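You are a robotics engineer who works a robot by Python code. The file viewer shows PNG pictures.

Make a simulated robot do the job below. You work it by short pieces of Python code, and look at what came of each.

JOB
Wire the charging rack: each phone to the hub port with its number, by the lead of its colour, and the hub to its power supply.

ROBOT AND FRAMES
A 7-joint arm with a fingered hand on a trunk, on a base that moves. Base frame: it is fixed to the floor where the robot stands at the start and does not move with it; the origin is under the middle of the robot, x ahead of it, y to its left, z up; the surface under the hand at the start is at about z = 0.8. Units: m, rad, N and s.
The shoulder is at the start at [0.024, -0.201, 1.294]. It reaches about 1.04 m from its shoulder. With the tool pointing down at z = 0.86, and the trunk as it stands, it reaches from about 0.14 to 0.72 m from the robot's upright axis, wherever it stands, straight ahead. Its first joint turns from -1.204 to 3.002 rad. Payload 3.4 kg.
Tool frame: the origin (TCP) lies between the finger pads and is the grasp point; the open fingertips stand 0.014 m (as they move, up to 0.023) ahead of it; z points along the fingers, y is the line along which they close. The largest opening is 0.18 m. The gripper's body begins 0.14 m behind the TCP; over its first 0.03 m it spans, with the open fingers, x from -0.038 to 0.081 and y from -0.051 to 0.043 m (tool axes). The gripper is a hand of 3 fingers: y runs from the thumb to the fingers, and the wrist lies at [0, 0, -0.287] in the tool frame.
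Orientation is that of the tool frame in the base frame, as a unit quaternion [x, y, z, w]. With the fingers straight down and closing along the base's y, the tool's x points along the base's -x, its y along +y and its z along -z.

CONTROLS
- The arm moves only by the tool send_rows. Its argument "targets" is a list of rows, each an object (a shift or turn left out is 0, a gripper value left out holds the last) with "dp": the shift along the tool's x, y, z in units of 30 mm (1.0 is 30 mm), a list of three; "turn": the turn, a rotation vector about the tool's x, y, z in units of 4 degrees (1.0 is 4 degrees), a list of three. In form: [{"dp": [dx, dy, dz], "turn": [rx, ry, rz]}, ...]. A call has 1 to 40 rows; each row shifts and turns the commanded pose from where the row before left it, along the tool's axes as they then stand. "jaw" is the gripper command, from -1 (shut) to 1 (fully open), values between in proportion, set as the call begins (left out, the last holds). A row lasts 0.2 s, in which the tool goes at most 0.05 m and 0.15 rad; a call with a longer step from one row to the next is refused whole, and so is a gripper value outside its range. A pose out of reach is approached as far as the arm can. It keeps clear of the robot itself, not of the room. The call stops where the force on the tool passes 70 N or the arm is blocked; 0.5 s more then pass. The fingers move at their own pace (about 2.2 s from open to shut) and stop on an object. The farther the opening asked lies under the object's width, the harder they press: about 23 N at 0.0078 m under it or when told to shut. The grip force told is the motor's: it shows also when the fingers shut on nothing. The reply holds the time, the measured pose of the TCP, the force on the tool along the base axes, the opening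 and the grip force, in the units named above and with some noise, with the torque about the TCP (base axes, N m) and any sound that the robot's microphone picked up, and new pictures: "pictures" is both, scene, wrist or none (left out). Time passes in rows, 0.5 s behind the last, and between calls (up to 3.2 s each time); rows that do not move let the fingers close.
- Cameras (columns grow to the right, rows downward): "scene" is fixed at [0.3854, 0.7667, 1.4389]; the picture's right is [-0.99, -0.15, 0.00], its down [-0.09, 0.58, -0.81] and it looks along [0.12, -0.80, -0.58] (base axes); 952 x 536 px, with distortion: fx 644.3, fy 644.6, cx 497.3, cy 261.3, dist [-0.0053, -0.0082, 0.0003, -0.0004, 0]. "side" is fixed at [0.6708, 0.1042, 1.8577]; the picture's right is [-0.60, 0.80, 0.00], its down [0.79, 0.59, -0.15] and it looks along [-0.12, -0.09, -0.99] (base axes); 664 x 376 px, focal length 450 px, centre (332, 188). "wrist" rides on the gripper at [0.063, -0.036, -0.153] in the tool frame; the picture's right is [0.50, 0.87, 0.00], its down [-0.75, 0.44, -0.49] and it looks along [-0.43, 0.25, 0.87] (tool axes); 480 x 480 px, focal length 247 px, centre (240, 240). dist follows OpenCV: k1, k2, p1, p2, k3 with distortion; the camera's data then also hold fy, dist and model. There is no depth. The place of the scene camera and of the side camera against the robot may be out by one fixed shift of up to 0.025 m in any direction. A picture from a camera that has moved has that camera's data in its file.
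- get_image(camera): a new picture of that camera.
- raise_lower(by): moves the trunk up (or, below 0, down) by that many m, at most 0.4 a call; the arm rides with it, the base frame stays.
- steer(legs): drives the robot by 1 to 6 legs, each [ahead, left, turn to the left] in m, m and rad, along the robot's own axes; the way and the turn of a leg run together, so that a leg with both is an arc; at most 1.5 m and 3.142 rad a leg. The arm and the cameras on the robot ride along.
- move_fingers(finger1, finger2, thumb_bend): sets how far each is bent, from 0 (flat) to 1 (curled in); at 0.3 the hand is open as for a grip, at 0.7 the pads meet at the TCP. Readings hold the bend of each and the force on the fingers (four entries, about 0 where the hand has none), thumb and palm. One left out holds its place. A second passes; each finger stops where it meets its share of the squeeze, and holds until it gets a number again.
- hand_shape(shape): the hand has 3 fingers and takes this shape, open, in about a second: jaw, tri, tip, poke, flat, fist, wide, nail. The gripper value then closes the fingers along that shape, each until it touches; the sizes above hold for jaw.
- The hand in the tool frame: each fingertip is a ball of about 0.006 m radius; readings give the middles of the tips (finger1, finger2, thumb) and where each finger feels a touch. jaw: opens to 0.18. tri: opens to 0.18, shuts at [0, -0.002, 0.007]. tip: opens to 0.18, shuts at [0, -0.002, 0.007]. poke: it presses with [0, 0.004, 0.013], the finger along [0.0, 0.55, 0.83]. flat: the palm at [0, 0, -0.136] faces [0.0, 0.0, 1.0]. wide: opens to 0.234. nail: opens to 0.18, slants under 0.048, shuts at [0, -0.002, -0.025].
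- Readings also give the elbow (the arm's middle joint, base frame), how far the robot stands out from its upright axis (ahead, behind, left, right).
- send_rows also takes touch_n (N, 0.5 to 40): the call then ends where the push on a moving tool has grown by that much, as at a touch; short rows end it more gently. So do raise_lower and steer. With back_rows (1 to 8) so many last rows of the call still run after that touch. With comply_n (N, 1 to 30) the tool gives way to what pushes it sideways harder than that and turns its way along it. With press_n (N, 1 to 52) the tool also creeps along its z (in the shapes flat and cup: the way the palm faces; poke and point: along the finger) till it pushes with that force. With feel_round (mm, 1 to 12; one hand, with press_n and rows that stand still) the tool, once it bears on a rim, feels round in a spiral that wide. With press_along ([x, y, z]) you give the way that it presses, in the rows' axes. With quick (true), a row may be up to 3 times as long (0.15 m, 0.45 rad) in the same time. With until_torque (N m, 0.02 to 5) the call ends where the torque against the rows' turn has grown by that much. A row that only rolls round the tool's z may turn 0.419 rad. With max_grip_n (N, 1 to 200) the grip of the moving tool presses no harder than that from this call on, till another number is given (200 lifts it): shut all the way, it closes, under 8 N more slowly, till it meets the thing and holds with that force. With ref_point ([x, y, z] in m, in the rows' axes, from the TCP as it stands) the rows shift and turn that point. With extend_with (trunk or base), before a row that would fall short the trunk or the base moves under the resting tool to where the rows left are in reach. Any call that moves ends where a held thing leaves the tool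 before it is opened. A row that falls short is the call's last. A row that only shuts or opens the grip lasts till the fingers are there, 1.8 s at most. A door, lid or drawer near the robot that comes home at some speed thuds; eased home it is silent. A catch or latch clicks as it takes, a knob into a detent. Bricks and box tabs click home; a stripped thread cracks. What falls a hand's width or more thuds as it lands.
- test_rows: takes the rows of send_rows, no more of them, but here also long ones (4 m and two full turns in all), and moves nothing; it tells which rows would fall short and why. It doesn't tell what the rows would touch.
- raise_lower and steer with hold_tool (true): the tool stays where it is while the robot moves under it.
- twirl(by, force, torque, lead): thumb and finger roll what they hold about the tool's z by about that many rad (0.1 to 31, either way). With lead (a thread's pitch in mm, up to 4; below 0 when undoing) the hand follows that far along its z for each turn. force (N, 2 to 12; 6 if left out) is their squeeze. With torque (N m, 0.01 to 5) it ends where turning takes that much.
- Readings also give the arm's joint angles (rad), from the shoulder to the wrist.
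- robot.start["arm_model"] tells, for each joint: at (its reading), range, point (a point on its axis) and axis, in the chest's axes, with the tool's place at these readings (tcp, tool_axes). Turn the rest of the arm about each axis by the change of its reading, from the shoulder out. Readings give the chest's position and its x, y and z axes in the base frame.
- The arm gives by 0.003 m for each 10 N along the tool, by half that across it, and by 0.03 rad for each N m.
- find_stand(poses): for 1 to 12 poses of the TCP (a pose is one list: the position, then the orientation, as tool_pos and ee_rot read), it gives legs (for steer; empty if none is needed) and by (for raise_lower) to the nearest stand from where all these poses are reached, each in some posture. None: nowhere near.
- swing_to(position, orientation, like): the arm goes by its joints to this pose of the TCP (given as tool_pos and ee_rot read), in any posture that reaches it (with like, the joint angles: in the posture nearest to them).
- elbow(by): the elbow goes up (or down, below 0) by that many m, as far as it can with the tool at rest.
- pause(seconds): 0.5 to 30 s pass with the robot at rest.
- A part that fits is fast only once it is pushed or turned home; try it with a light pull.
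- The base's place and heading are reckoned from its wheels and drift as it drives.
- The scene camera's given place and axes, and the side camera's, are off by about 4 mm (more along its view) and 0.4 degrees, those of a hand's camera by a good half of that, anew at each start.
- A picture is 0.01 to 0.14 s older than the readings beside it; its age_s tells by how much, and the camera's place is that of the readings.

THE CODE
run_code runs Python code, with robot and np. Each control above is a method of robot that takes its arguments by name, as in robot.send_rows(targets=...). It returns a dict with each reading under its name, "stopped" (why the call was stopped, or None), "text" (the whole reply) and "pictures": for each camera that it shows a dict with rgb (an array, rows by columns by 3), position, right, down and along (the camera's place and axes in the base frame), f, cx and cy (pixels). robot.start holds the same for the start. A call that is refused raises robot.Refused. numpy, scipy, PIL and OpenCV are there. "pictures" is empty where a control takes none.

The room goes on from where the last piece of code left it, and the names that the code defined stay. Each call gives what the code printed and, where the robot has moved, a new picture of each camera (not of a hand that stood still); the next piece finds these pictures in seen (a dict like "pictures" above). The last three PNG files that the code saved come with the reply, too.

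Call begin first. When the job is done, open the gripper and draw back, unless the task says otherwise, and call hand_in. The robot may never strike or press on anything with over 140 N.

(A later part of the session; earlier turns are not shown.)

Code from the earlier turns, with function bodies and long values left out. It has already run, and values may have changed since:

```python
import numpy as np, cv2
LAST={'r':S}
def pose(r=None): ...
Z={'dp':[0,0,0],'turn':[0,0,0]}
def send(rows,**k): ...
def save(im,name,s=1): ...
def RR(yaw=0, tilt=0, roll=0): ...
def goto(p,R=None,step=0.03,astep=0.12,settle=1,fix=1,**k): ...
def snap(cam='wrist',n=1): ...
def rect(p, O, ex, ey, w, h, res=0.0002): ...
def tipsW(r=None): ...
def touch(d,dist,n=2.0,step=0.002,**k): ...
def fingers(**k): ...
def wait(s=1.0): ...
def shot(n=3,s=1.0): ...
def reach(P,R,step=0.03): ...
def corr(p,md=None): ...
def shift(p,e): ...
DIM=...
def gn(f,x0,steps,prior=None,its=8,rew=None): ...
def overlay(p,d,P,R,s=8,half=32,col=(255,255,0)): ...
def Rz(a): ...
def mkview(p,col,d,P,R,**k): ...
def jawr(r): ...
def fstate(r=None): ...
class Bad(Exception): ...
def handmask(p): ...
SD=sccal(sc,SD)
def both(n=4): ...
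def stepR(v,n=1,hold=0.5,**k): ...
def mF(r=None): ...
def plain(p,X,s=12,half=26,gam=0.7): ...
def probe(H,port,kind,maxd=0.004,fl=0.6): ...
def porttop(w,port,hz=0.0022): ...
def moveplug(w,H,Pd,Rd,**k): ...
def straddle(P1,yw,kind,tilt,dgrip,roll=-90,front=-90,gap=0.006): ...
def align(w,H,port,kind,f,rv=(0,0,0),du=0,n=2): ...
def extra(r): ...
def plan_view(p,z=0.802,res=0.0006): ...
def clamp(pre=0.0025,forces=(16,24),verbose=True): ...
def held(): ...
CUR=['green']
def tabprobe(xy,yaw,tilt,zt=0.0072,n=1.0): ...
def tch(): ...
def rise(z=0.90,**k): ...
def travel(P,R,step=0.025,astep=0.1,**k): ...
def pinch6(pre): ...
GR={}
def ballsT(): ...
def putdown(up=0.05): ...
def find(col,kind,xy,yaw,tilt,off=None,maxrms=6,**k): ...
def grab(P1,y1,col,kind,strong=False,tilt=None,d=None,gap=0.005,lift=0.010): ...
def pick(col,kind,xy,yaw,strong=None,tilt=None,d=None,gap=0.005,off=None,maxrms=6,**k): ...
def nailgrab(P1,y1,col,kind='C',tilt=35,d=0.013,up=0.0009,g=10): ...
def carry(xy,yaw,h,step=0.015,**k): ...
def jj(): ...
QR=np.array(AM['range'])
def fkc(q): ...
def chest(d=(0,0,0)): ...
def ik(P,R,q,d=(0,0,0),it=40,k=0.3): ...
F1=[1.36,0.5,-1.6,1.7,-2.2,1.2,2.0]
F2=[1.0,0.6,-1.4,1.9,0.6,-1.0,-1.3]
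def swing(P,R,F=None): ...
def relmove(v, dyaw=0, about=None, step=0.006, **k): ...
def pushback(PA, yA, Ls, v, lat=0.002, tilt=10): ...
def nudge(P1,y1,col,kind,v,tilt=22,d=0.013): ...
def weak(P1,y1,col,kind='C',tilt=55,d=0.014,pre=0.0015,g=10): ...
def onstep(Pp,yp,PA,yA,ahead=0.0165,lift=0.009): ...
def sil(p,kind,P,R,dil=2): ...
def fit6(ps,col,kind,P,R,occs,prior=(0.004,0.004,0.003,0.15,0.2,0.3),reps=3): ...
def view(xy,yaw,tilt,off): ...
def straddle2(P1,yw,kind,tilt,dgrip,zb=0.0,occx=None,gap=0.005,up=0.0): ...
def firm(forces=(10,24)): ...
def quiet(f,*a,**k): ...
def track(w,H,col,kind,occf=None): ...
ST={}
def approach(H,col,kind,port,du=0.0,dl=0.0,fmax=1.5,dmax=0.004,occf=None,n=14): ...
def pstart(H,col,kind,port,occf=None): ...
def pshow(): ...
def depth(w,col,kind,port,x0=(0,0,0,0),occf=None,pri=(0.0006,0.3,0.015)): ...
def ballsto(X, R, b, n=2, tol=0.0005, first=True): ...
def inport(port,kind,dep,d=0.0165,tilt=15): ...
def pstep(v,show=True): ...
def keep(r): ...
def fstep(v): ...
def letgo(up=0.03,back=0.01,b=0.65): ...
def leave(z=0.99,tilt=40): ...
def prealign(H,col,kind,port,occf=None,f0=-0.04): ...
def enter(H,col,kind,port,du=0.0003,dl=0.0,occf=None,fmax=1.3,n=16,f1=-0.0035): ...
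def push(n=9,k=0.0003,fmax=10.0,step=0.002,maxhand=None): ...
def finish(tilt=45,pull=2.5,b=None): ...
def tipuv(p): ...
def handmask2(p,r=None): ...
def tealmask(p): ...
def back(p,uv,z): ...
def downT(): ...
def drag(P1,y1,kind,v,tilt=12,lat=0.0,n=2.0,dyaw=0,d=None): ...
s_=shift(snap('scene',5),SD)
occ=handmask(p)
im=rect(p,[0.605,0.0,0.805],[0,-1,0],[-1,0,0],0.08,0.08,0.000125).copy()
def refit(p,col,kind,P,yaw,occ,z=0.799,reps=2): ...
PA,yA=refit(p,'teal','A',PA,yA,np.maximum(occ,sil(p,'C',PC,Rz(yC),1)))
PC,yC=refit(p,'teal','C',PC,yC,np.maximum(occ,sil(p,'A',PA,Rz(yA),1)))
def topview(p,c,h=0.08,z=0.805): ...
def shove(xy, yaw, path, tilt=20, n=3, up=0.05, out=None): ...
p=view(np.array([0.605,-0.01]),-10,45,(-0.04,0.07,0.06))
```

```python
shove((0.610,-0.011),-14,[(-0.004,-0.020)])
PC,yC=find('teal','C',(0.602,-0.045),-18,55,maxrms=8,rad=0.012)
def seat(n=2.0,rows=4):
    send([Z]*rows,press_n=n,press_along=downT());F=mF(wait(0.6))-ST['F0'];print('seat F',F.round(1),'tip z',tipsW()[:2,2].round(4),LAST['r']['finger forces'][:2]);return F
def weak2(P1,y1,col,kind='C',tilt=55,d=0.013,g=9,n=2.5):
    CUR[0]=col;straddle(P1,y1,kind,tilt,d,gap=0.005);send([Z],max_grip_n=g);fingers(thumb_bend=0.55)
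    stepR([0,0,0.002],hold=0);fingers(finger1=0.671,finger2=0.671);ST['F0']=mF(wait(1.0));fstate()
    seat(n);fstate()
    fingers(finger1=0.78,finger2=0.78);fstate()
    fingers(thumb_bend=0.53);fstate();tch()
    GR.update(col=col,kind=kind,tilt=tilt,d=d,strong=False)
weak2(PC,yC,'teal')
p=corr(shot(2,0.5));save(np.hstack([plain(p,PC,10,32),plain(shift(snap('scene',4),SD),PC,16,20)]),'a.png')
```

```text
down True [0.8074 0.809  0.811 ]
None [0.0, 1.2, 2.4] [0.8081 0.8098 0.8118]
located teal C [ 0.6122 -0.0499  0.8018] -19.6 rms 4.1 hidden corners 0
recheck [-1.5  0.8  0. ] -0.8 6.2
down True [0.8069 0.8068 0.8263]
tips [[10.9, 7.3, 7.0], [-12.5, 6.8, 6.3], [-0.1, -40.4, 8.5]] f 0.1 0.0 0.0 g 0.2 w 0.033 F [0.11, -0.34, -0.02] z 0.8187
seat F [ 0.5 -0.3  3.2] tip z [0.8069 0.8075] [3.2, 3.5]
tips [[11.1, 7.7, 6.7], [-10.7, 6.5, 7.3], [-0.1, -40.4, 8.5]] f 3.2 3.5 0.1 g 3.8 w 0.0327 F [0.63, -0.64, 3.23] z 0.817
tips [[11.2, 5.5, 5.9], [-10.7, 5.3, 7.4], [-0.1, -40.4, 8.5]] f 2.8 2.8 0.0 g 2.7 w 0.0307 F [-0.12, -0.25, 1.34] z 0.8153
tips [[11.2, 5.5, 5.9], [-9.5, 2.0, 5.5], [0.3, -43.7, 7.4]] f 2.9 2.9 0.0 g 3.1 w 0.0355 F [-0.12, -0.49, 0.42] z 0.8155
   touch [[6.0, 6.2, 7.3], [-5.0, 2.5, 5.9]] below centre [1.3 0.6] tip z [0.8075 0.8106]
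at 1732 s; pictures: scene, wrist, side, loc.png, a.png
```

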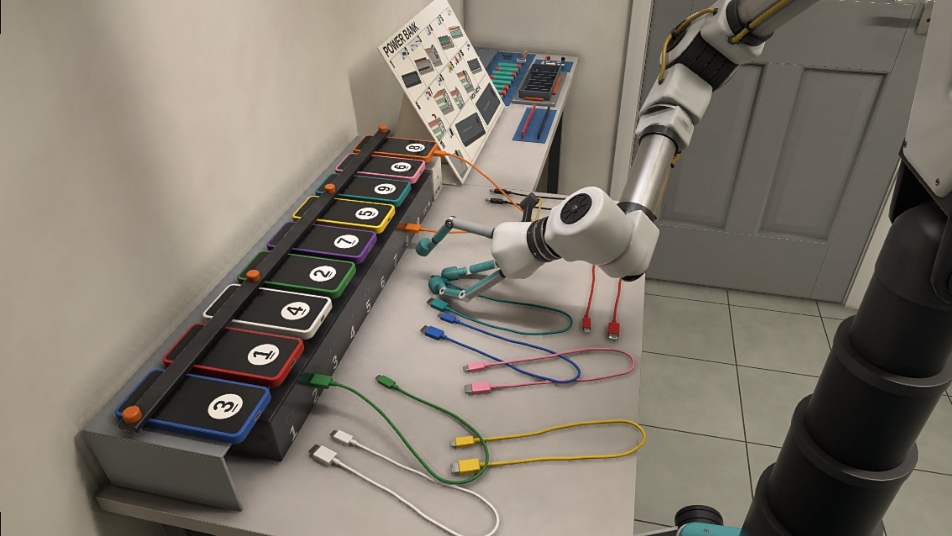

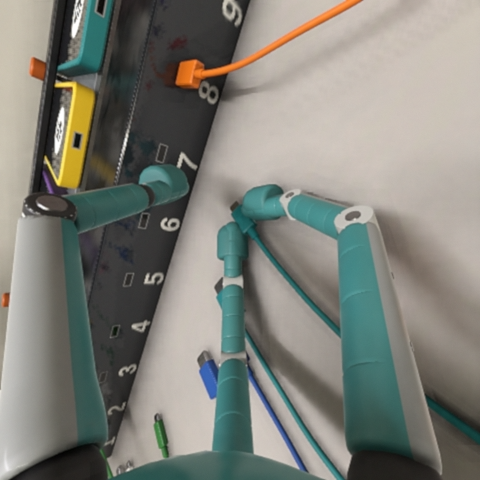

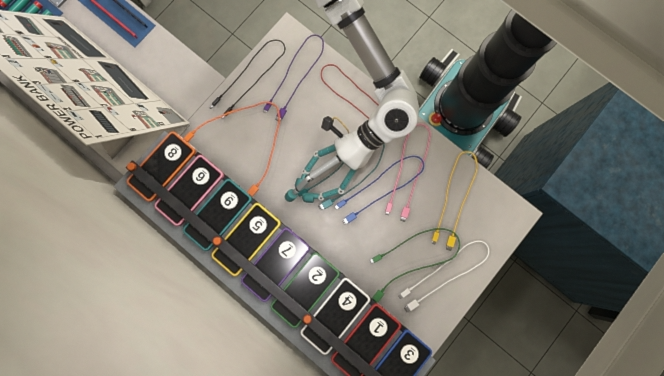

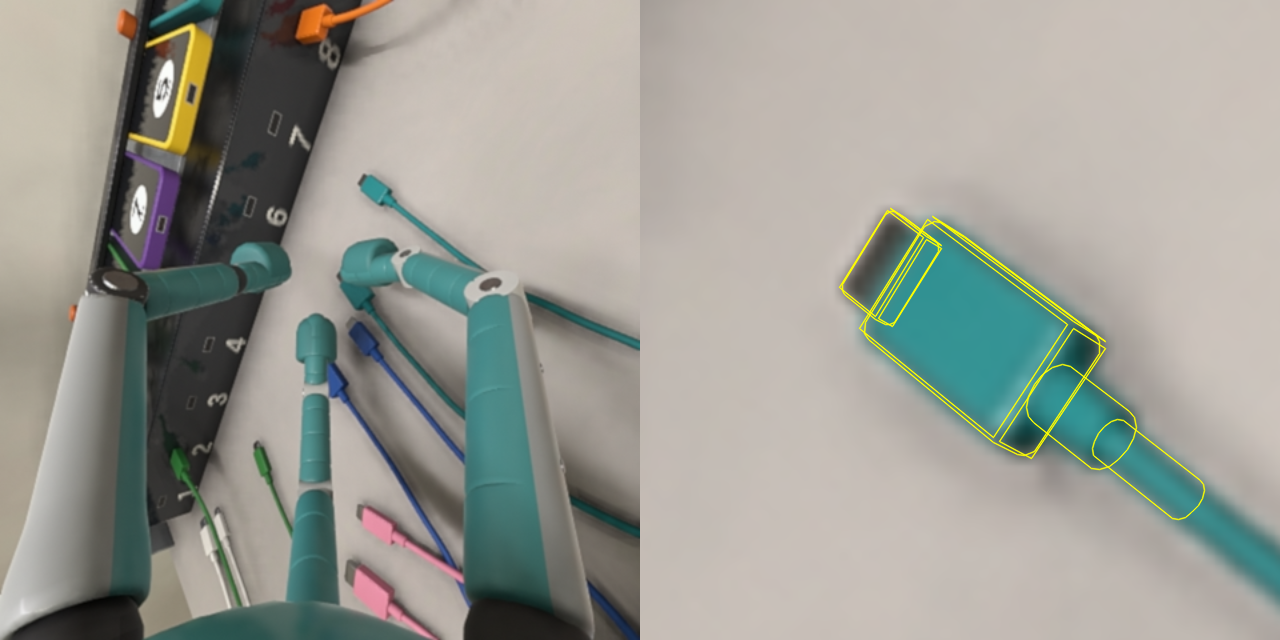

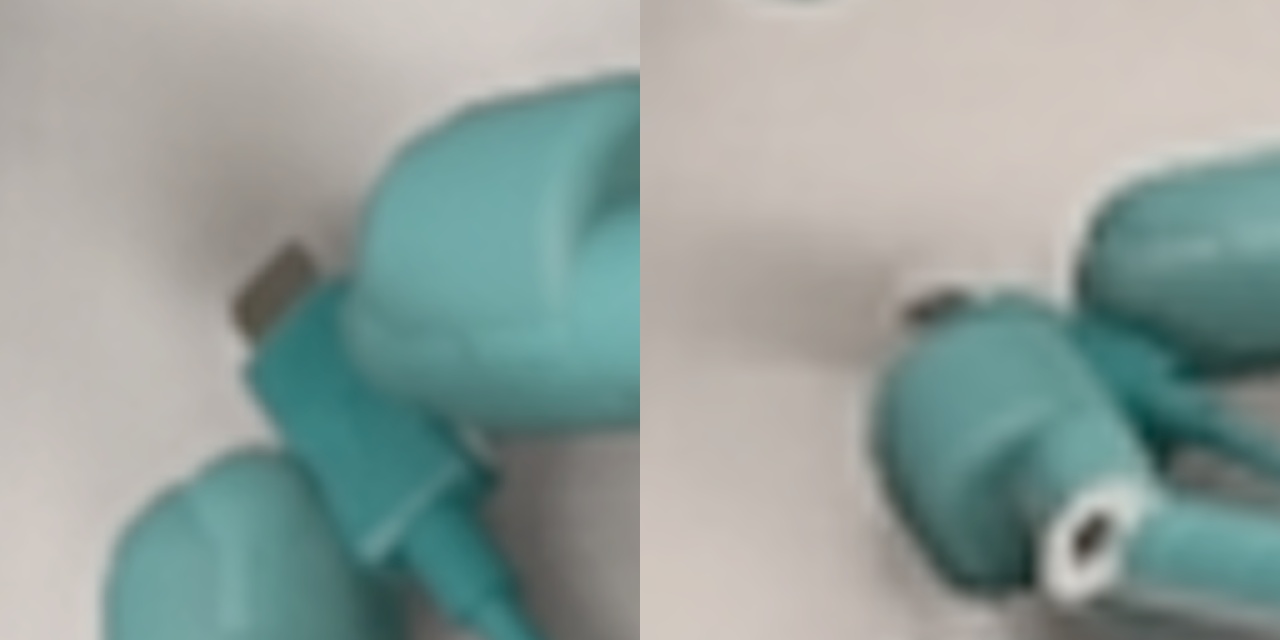

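```python
relmove(np.array([0,0,0.004]),step=0.002);wait(1);fstate();tch()
p=corr(shot(3,0.5));s_=shift(snap('scene',5),SD)
P2,R2=fit6([p],'teal','C',PC+[0.001,0,0.006],Rz(yC-0.15),[tealmask(p)],prior=(0.003,0.003,0.0015,0.25,0.2,0.3))
save(np.hstack([overlay(p,DIM['C'],P2,R2,10,32),plain(p,P2,10,32),overlay(s_,DIM['C'],P2,R2,16,20)]),'a.png')
```

```text
tips [[8.5, 2.4, 4.7], [-7.9, -0.1, 5.0], [0.3, -43.7, 7.4]] f 3.6 3.0 0.0 g 3.3 w 0.0334 F [0.06, 0.07, 0.31] z 0.8179
   touch [[6.6, 5.5, 12.1], [-5.4, 1.7, 9.8]] below centre [6.7 4.2] tip z [0.8133 0.8152]
pose [ 0.6125 -0.0496  0.8079] yaw,pitch(down),roll [-27.   -6.8   8. ] rms 5.2
at 1736 s; pictures: scene, wrist, side, a.png
```

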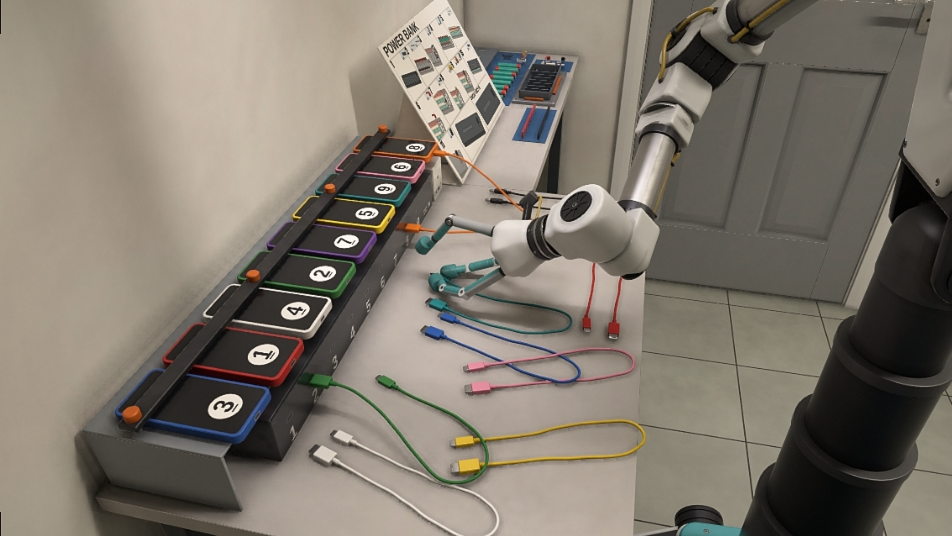

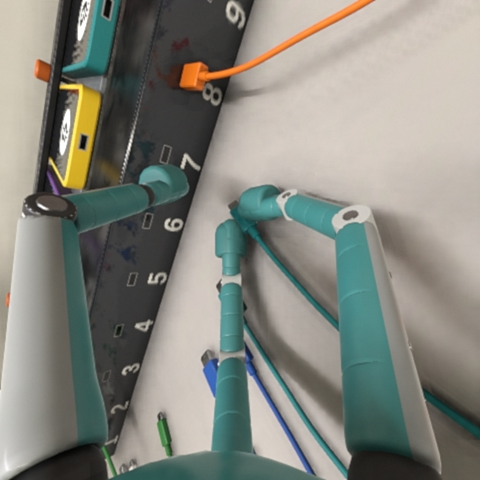

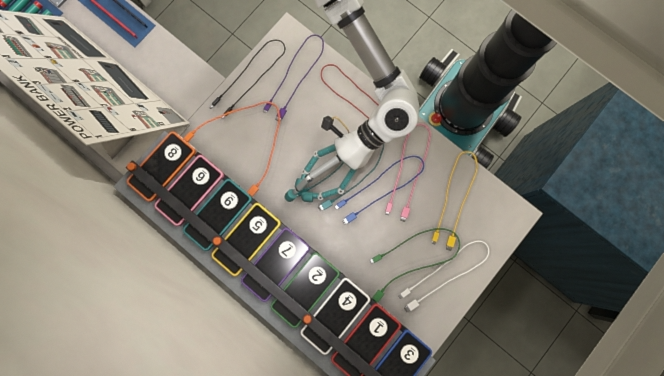

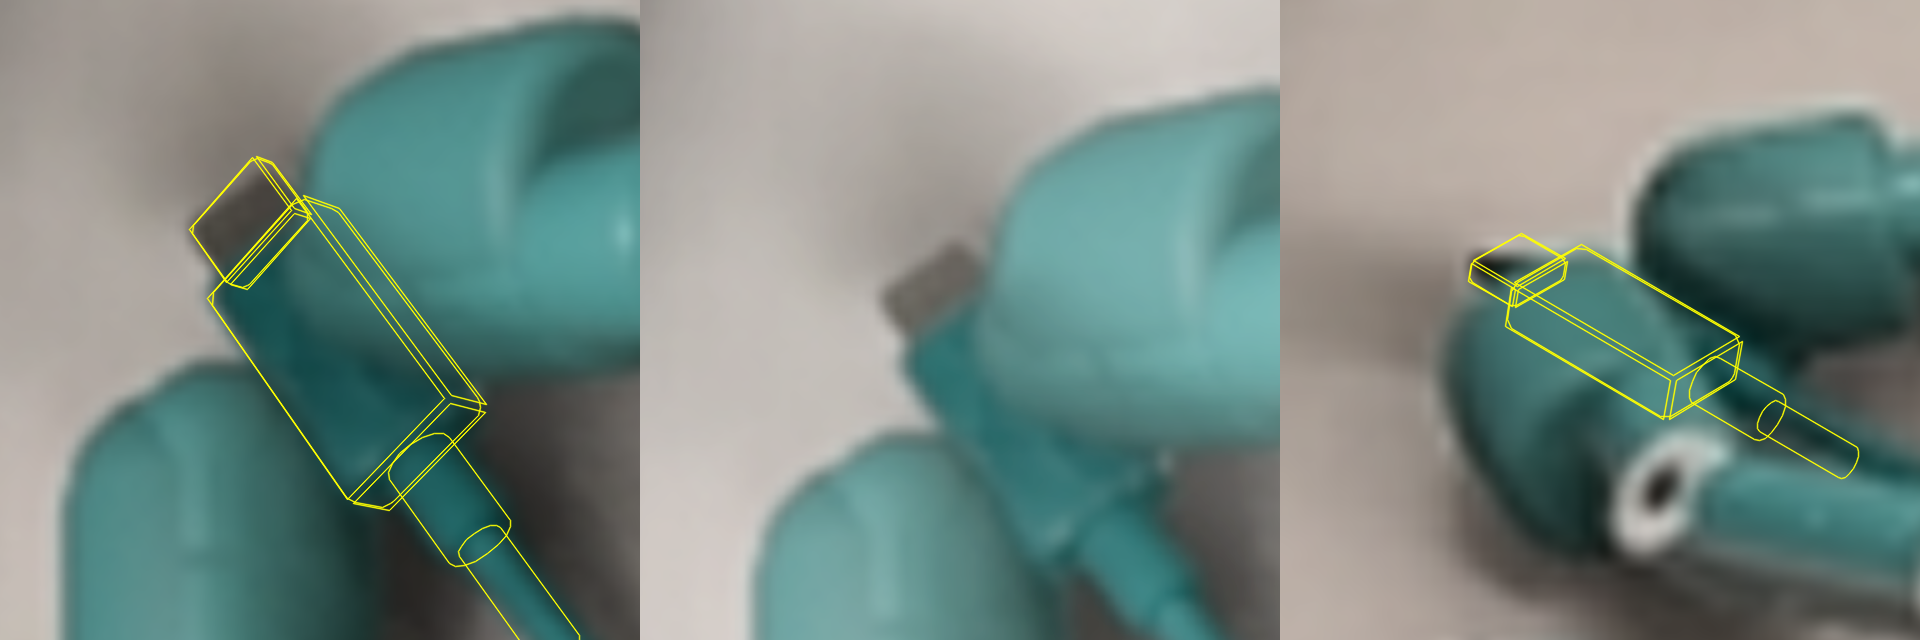

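```python
relmove(np.array([0,0,-0.002]),step=0.002)
fingers(finger1=0.66,finger2=0.66);fingers(finger1=0.65,finger2=0.65);fstate()
P,R=pose();goto(P+[0,0,0.012],R,fix=0,step=0.004);P,R=pose();goto(P+[0,0,0.03],R,fix=0,step=0.01,jaw=jawr(0.021),max_grip_n=20)
import types,linecache
fs=[n for n,v in globals().items() if isinstance(v,types.FunctionType)];print(fs)
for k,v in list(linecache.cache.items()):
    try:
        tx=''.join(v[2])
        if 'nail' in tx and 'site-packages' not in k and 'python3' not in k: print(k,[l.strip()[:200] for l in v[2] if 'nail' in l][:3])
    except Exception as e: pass
```

```text
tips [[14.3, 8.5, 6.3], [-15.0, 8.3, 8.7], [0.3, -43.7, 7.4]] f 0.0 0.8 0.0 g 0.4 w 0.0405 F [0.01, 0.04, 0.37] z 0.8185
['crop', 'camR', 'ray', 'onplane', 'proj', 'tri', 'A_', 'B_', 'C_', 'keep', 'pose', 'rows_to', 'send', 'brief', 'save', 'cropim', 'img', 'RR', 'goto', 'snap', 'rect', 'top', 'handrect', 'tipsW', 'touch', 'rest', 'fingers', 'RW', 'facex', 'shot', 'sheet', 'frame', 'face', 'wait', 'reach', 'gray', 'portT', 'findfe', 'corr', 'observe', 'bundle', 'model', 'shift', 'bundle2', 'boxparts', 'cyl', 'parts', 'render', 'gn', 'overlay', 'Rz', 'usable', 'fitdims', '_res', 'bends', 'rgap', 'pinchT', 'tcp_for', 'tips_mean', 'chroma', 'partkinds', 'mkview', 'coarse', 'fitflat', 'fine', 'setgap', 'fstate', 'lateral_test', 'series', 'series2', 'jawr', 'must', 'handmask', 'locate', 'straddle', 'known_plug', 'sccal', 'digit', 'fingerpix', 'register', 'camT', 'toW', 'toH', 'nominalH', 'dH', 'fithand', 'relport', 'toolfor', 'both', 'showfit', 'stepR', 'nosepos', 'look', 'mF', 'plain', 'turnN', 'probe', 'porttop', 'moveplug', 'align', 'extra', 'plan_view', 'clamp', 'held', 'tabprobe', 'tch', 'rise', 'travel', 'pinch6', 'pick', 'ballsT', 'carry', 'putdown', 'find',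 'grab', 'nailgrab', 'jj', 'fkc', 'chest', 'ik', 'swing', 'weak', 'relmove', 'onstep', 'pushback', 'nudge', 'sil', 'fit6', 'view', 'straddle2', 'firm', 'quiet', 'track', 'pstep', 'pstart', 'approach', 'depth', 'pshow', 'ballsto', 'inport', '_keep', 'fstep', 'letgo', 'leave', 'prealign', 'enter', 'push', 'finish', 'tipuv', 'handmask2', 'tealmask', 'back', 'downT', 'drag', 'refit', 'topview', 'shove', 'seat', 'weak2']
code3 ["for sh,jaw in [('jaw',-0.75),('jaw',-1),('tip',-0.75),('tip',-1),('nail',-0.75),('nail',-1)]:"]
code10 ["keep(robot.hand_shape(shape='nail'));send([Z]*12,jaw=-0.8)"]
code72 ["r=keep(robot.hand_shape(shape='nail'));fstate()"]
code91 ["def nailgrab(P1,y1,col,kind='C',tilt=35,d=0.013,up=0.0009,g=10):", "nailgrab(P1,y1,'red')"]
at 1741 s; pictures: scene, wrist, side
```

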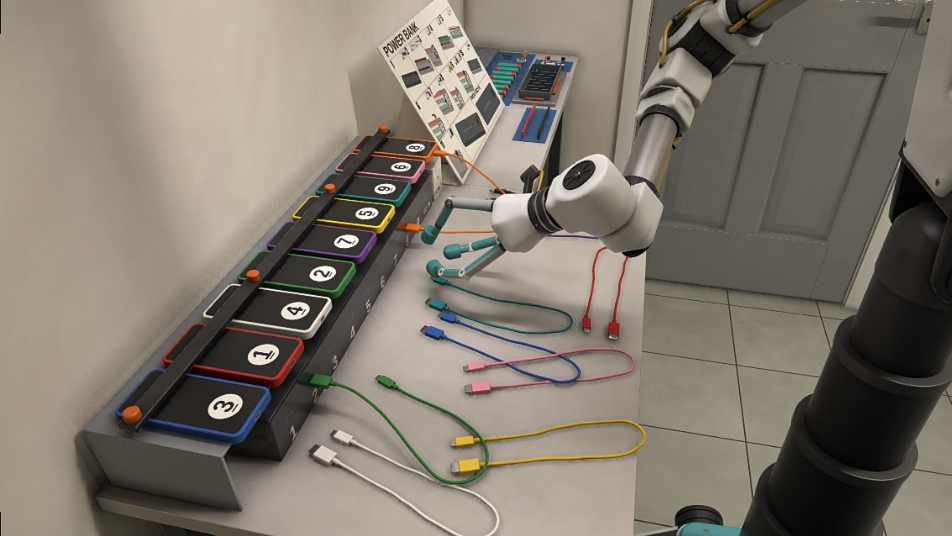

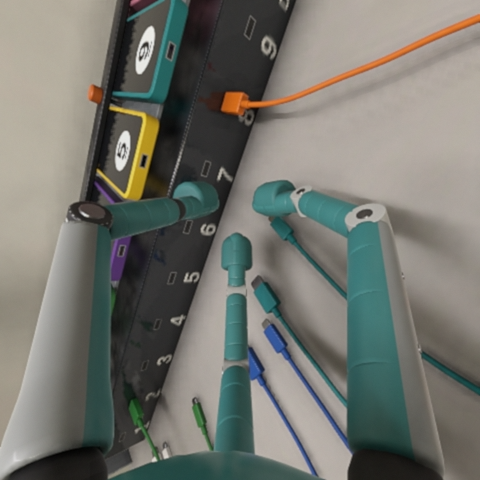

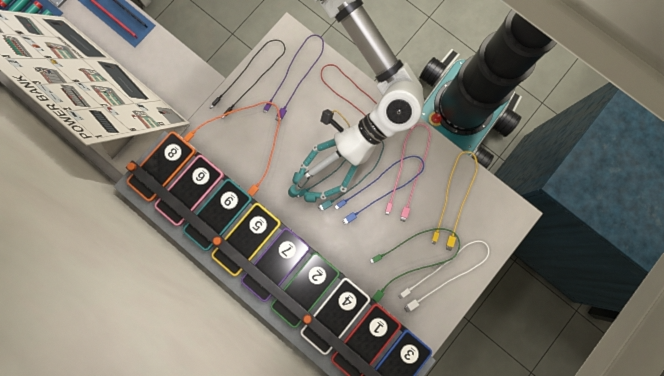

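```python
PC,yC=find('teal','C',(0.602,-0.047),-22,45,maxrms=8,rad=0.012)
p=view(np.array([0.595,0.01]),-20,45,(-0.04,0.055,0.06));PA,yA=refit(p,'teal','A',np.array([0.597,0.013,0.8025]),np.radians(-27),handmask(p));save(topview(p,(0.595,-0.015),0.1),'b.png')
rise(0.92)
for roll in (0,180):
    R=RR(np.degrees(yC),0,roll);print(roll,reach(np.array([0.58,-0.04,0.90]),R),[np.round(ik([0.60,-0.045,0.80],R,F)[0],2).tolist()+[round(ik([0.60,-0.045,0.80],R,F)[2],2)] for F in (F1,F2)])
print(QR)
```

```text
located teal C [ 0.6107 -0.0466  0.8018] -21.9 rms 3.5 hidden corners 0
refit teal A [0.6011 0.0142] -22.7 rms 3.7
0 (True, 'every row is in reach') [[1.04, 0.64, -1.41, 1.15, -1.9, 1.25, 2.49, np.float64(0.51)], [0.89, 0.64, -1.31, 1.53, 1.04, -1.38, -0.32, np.float64(0.63)]]
180 (False, 'would fall short: row 15 (row 15: joint 3, 7 at its end (1 is at the shoulder); short by 0.007 m and 0.105 rad; another posture of the arm reaches the last pose; with extend_with the robot looks for a place from which the rows are in reach)') [[1.18, 0.63, -1.67, 1.14, -1.74, 1.14, -0.63, np.float64(0.87)], [1.46, 0.58, -2.2, 1.55, 1.46, -0.88, -3.0, np.float64(0.0)]]
[[-1.1519  2.9671]
 [-0.4014  2.5656]
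 [-2.5656  2.5656]
 [ 0.0349  2.5133]
 [-2.8623  2.8623]
 [-2.0071  2.0071]
 [-3.002   3.002 ]]
at 1747 s; pictures: scene, wrist, side, loc.png, b.png
```

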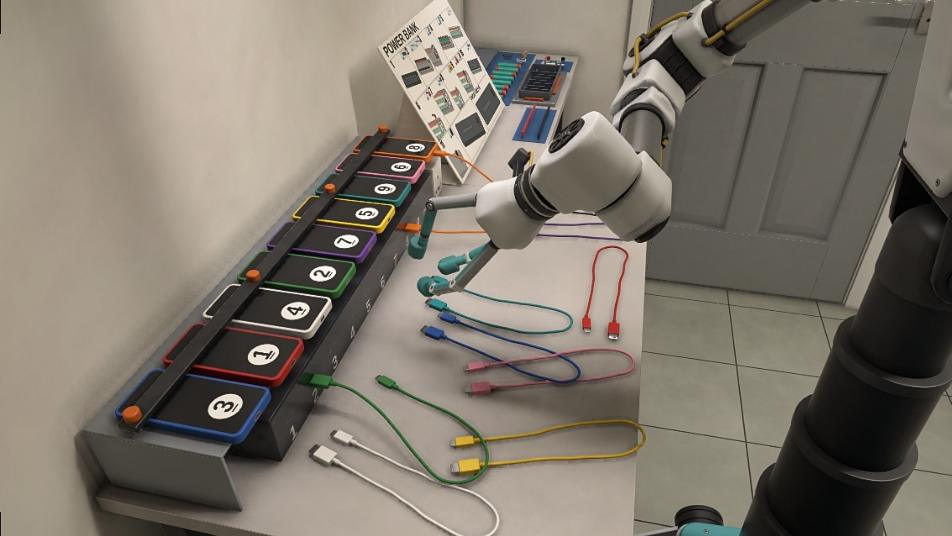

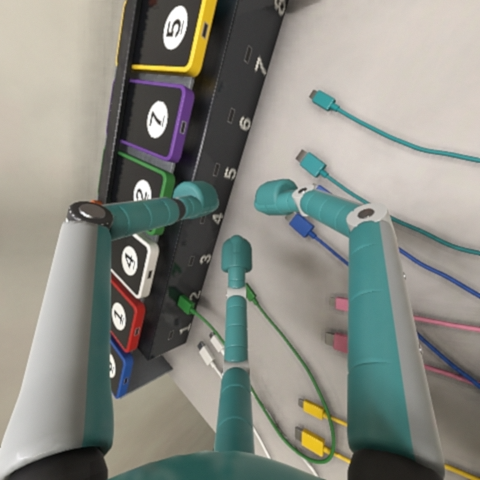

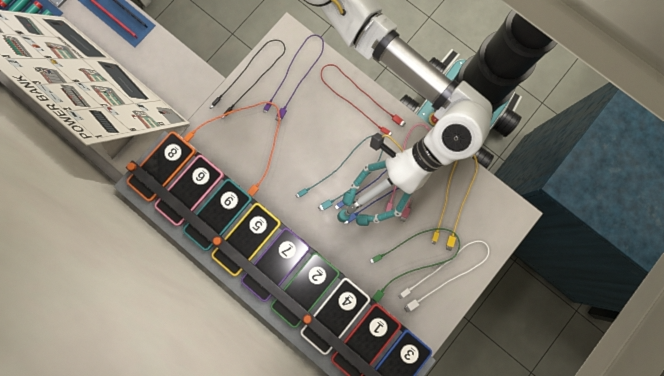

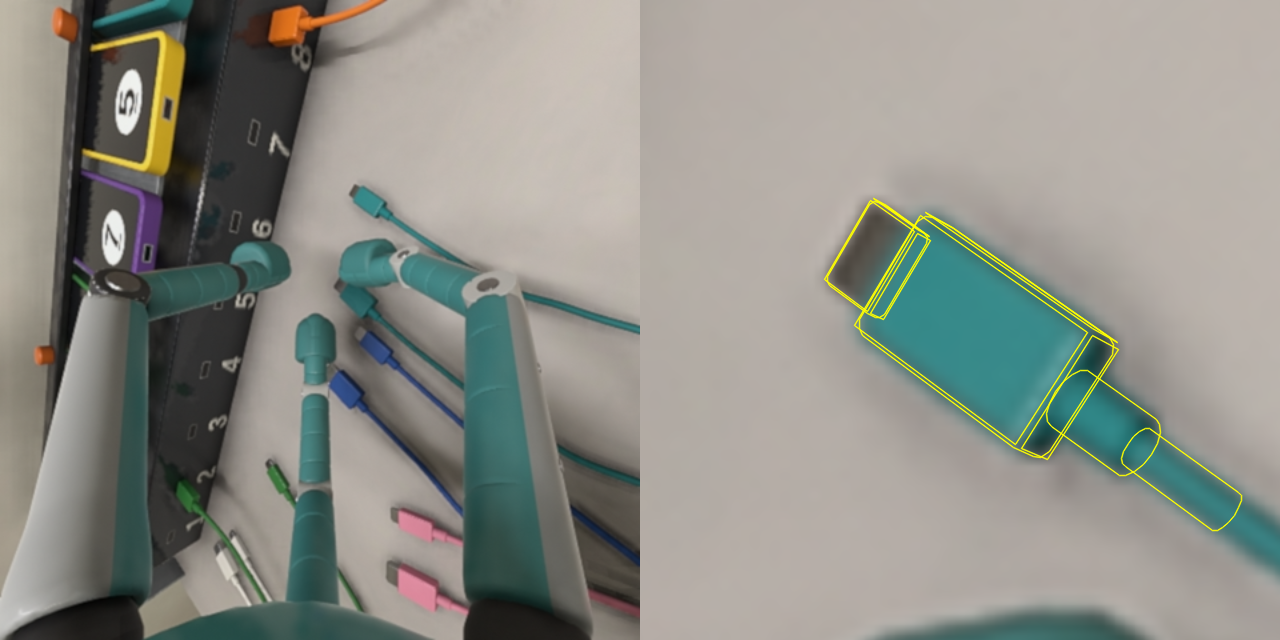

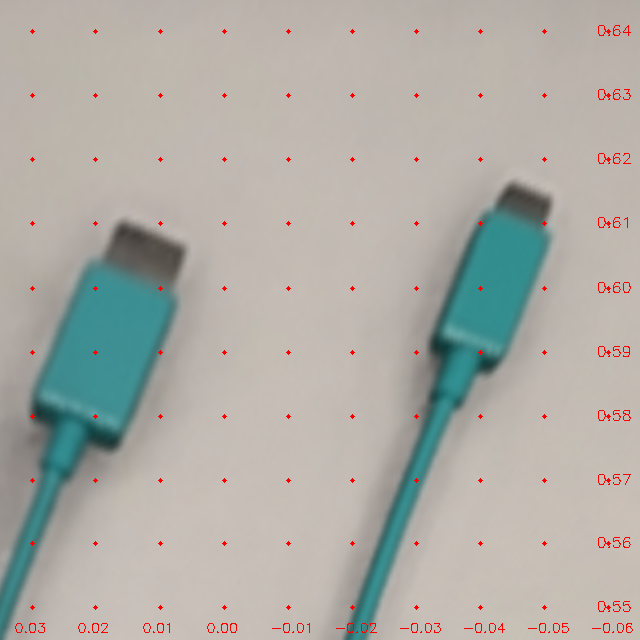

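```python
RN=RR(np.degrees(yC),0,0)
travel([0.575,-0.035,0.90],RN,step=0.02,astep=0.12);jj()
send([Z],max_grip_n=20);keep(robot.hand_shape(shape='nail'))
ims=[]
for j in (-0.6,-0.7,-0.76,-0.82,-0.88,-1):
    send([Z]*6,jaw=j);wait(0.5);print(j,LAST['r']['bend'],end=' ');fstate()
    if j in(-0.76,-0.88):
        w=snap('wrist',2);s_=snap('scene',3);ims.append(np.hstack([plain(w,tipsW().mean(0),5,60),plain(s_,tipsW().mean(0),6,50)]))
save(np.vstack(ims),'a.png')
```

```text
q [0.62, 0.52, -0.75, 1.78, 0.8, -1.88, -0.4] elbow [0.27, -0.21, 1.1]
-0.6 [0.67, 0.67, 0.48] tips [[21.3, 11.7, -25.2], [-20.9, 11.7, -24.9], [-0.8, -23.5, -24.8]] f 0.0 0.1 0.0 g 0.0 w 0.0354 F [-0.23, -0.04, -0.09] z 0.8992
-0.7 [0.7, 0.7, 0.48] tips [[17.2, 9.8, -24.8], [-16.4, 11.1, -25.0], [0.2, -19.0, -25.5]] f 0.1 0.1 0.1 g 0.0 w 0.0267 F [-0.02, -0.12, 0.19] z 0.8992
-0.76 [0.71, 0.71, 0.48] tips [[14.3, 8.0, -24.9], [-14.9, 8.6, -25.3], [0.0, -17.2, -25.0]] f 0.0 0.0 0.1 g 0.1 w 0.0217 F [-0.12, 0.19, -0.09] z 0.8992
-0.82 [0.72, 0.72, 0.48] tips [[13.0, 6.8, -25.3], [-13.6, 7.7, -25.0], [0.5, -15.6, -25.6]] f 0.0 0.0 0.0 g 0.0 w 0.0171 F [-0.28, 0.07, -0.38] z 0.8992
-0.88 [0.73, 0.73, 0.48] tips [[9.9, 5.9, -25.2], [-9.8, 6.2, -24.3], [0.7, -12.1, -24.9]] f 0.1 0.0 0.0 g 0.1 w 0.0112 F [-0.09, 0.19, 0.21] z 0.8992
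-1 [0.75, 0.75, 0.5] tips [[4.4, 3.3, -25.1], [-4.1, 2.0, -25.2], [0.1, -3.2, -26.9]] f 0.1 0.0 0.0 g 20.1 w 0.0 F [0.04, 0.31, -0.05] z 0.8992
at 1766 s; pictures: scene, wrist, side, a.png
```

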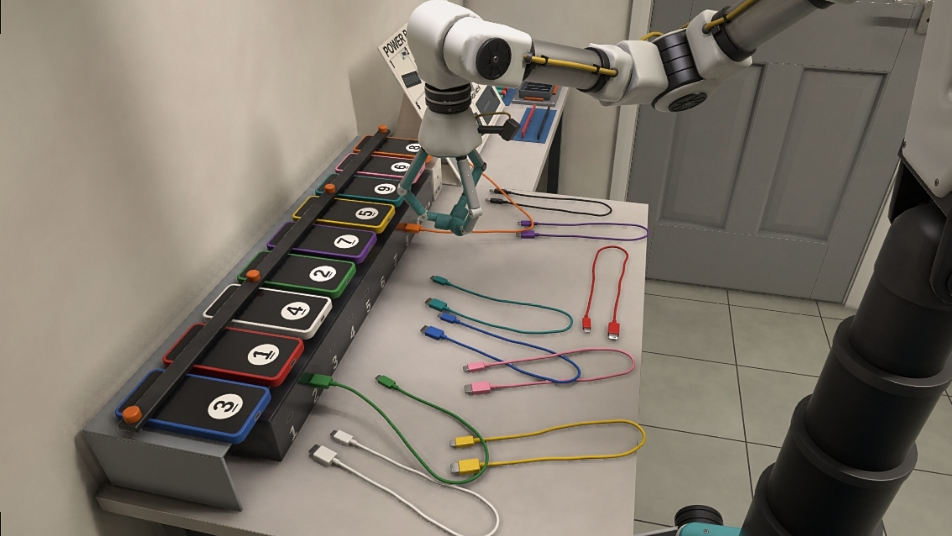

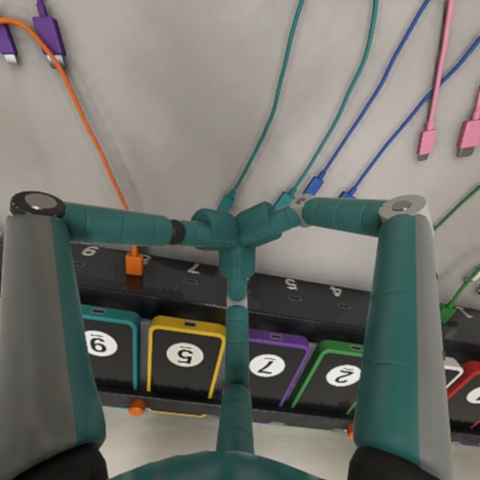

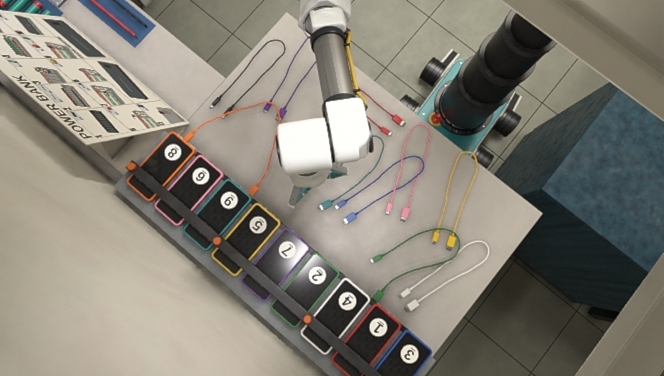

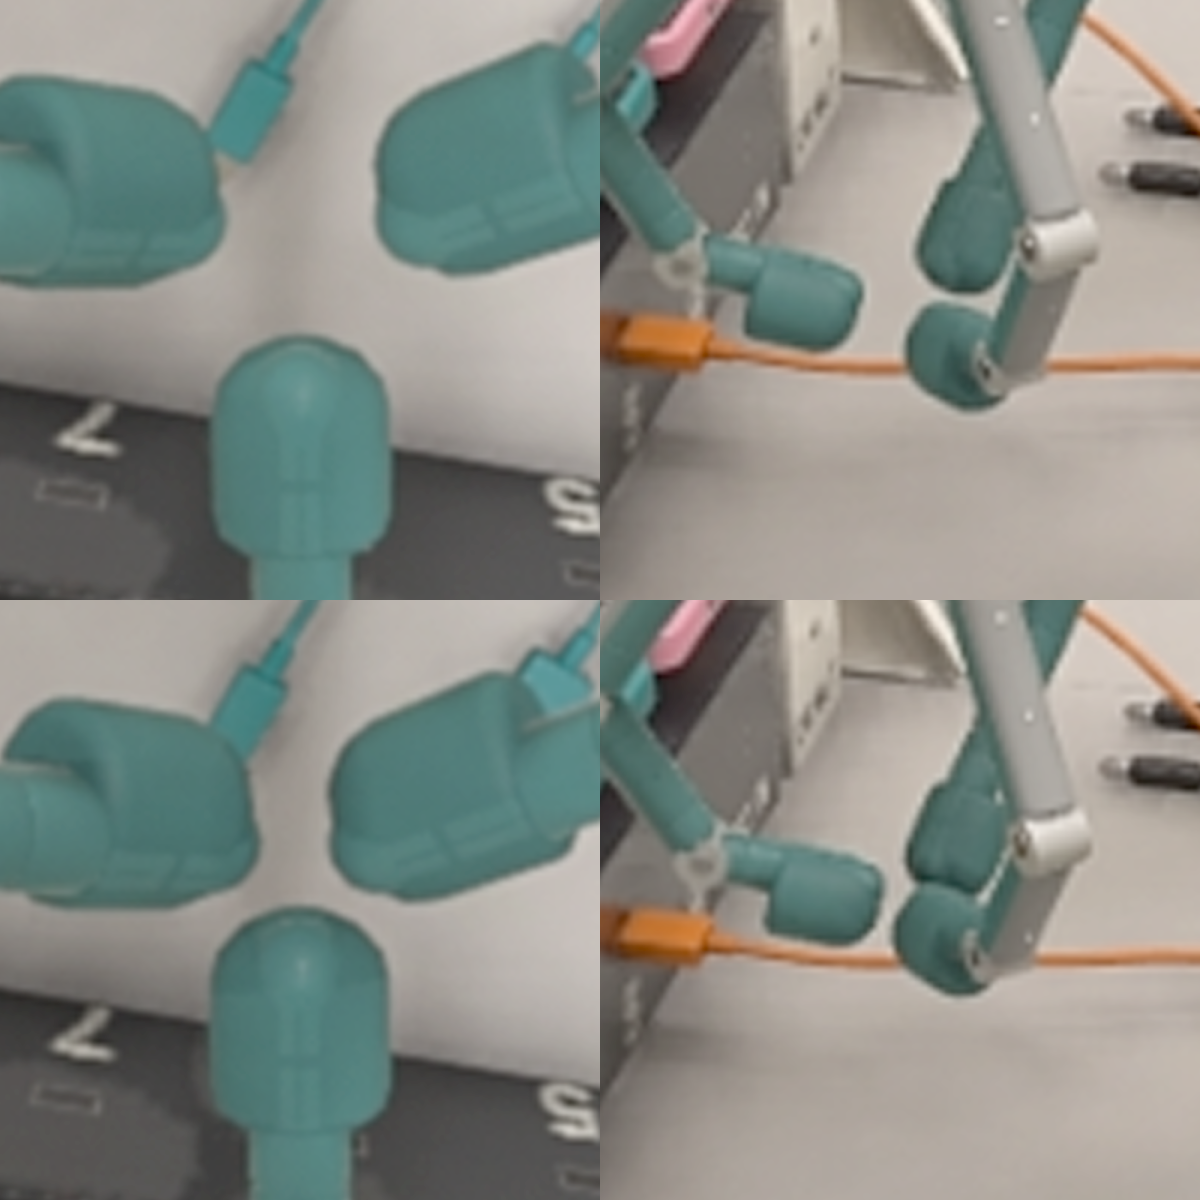

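```python
send([Z]*6,jaw=-0.76,max_grip_n=5);wait(0.5)
G=PC+Rz(yC).apply([-0.0106,0,0]);G[2]=0.81;bN=np.array([0,-0.0035,-0.025])
travel(G+[0,0,0.04]-RN.apply(bN),RN,step=0.012)
travel(G+[0,0,0.016]-RN.apply(bN),RN,step=0.006)
p=corr(shot(2,0.6));im0=overlay(p,DIM['C'],PC,Rz(yC),8,40)
r=touch([0,0,-1],0.024,n=2.0,step=0.0015);print(r['stopped'],tipsW()[:,2].round(4));wait(0.5);fstate();print(LAST['r'].get('touch'))
p=corr(shot(2,0.6));s_=shift(snap('scene',4),SD);save(np.hstack([im0,overlay(p,DIM['C'],PC,Rz(yC),8,40),plain(s_,G,10,32)]),'a.png')
```

```text
stopped in row 5: the force on the tool changed by as much as was asked; the commanded pose now lies on the row's line, as far along as the tool got [0.8204 0.8196 0.8202]
tips [[14.9, 8.8, -25.1], [-15.4, 8.0, -24.3], [0.1, -17.6, -24.9]] f 0.1 1.1 0.0 g 0.0 w 0.0218 F [-0.88, -0.56, 0.79] z 0.7953
[None, [-0.073, 0.0405, -0.0753], None]
at 1775 s; pictures: scene, wrist, side, a.png
```

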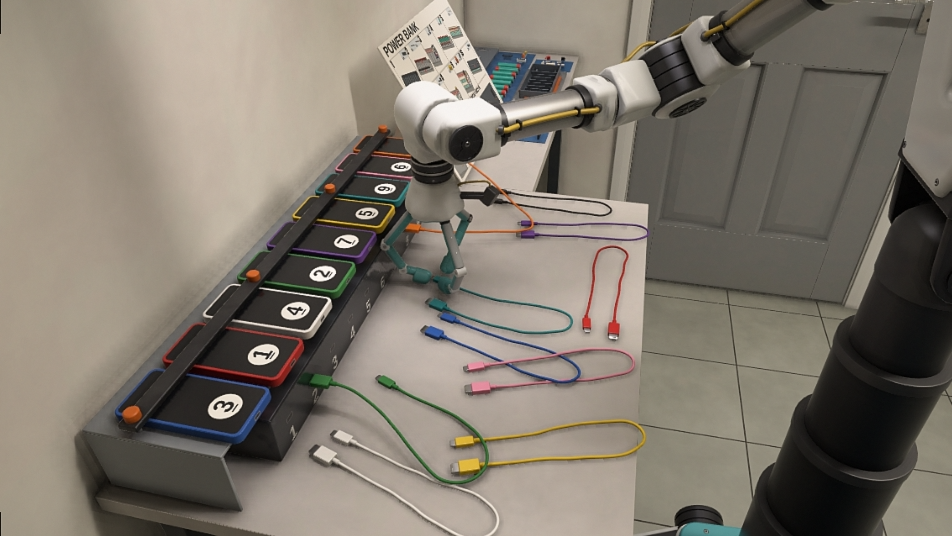

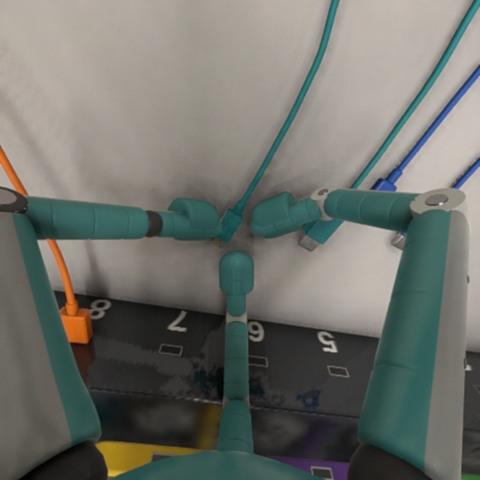

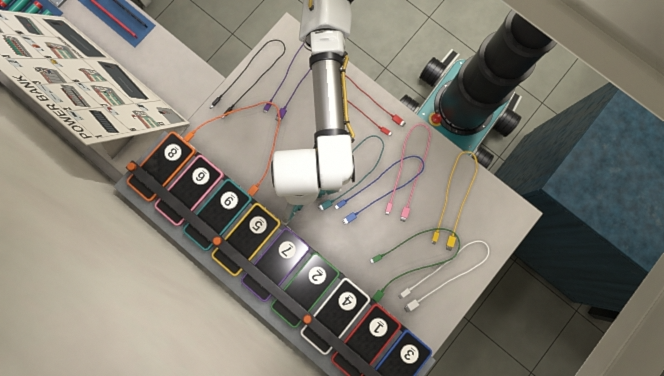

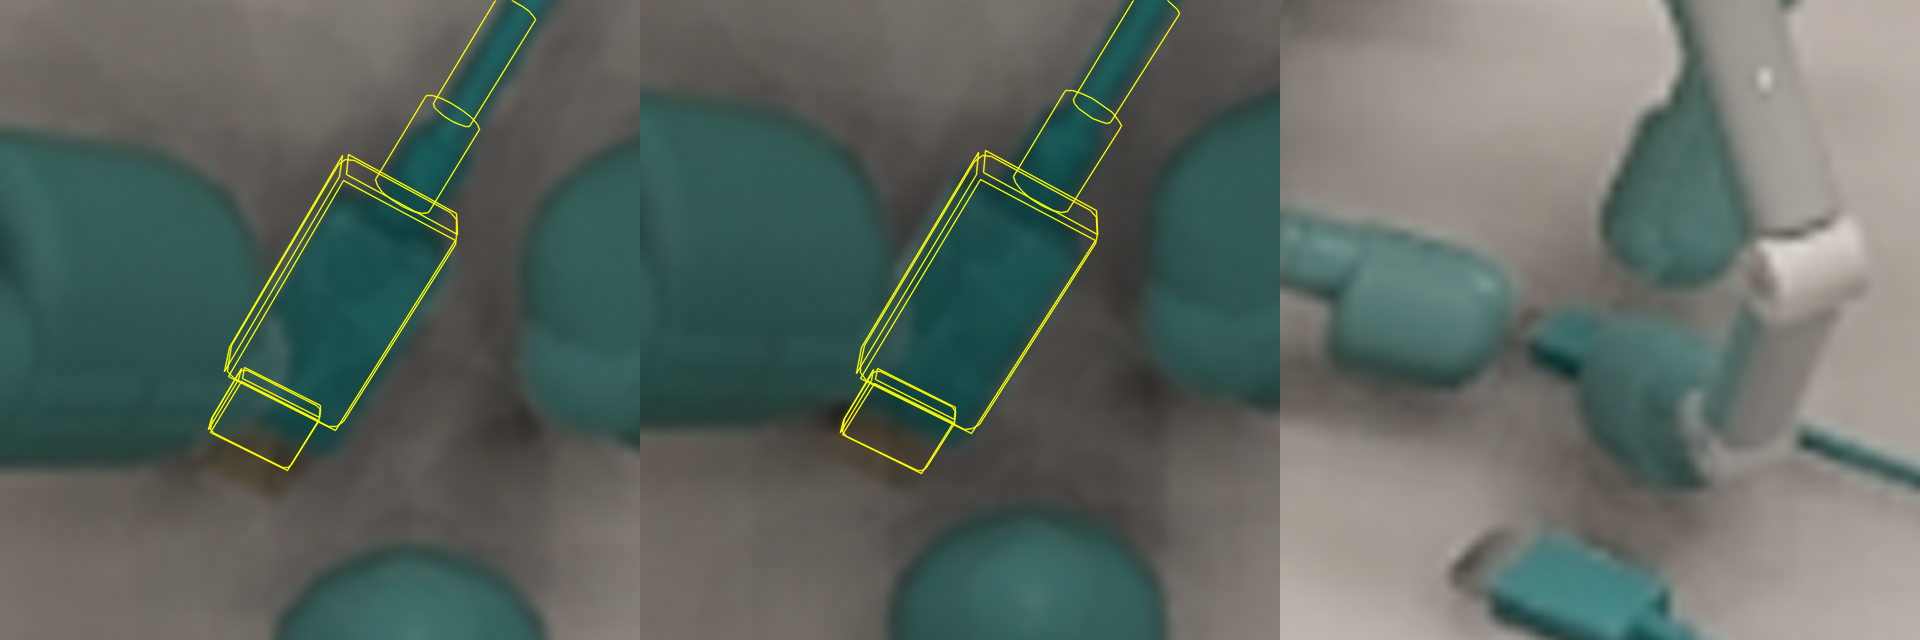

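```python
relmove(np.array([-0.004,0,0.004]),step=0.004);relmove(np.array([-0.02,-0.005,0.02]),step=0.01)
G=np.array([0.53,-0.08,0.83]);travel(G-RN.apply(bN),RN,step=0.012)
r=touch([0,0,-1],0.03,n=2.0,step=0.0015);print(r['stopped'] is not None,tipsW()[:,2].round(4));ST['F0']=np.zeros(3);seat(3);fstate()
for i in range(3): print(wait(0.5).get('touch'))
s_=shift(snap('scene',4),SD);save(plain(s_,tipsW().mean(0),12,45),'a.png')
relmove(np.array([0,0,0.02]),step=0.008)
```

```text
True [0.8066 0.8054 0.8063]
seat F [ 0.7 -0.7  3.6] tip z [0.807  0.8058] [0.0, 0.0]
tips [[14.9, 8.8, -25.1], [-15.1, 9.1, -24.1], [0.2, -17.2, -24.0]] f 0.0 0.0 3.3 g 0.0 w 0.0222 F [0.68, -0.71, 3.62] z 0.7818
[None, None, [0.0003, -0.0171, -0.0168]]
[None, None, [-0.0005, -0.0164, -0.0184]]
[None, None, [-0.0001, -0.0152, -0.0182]]
at 1788 s; pictures: scene, wrist, side, a.png
```

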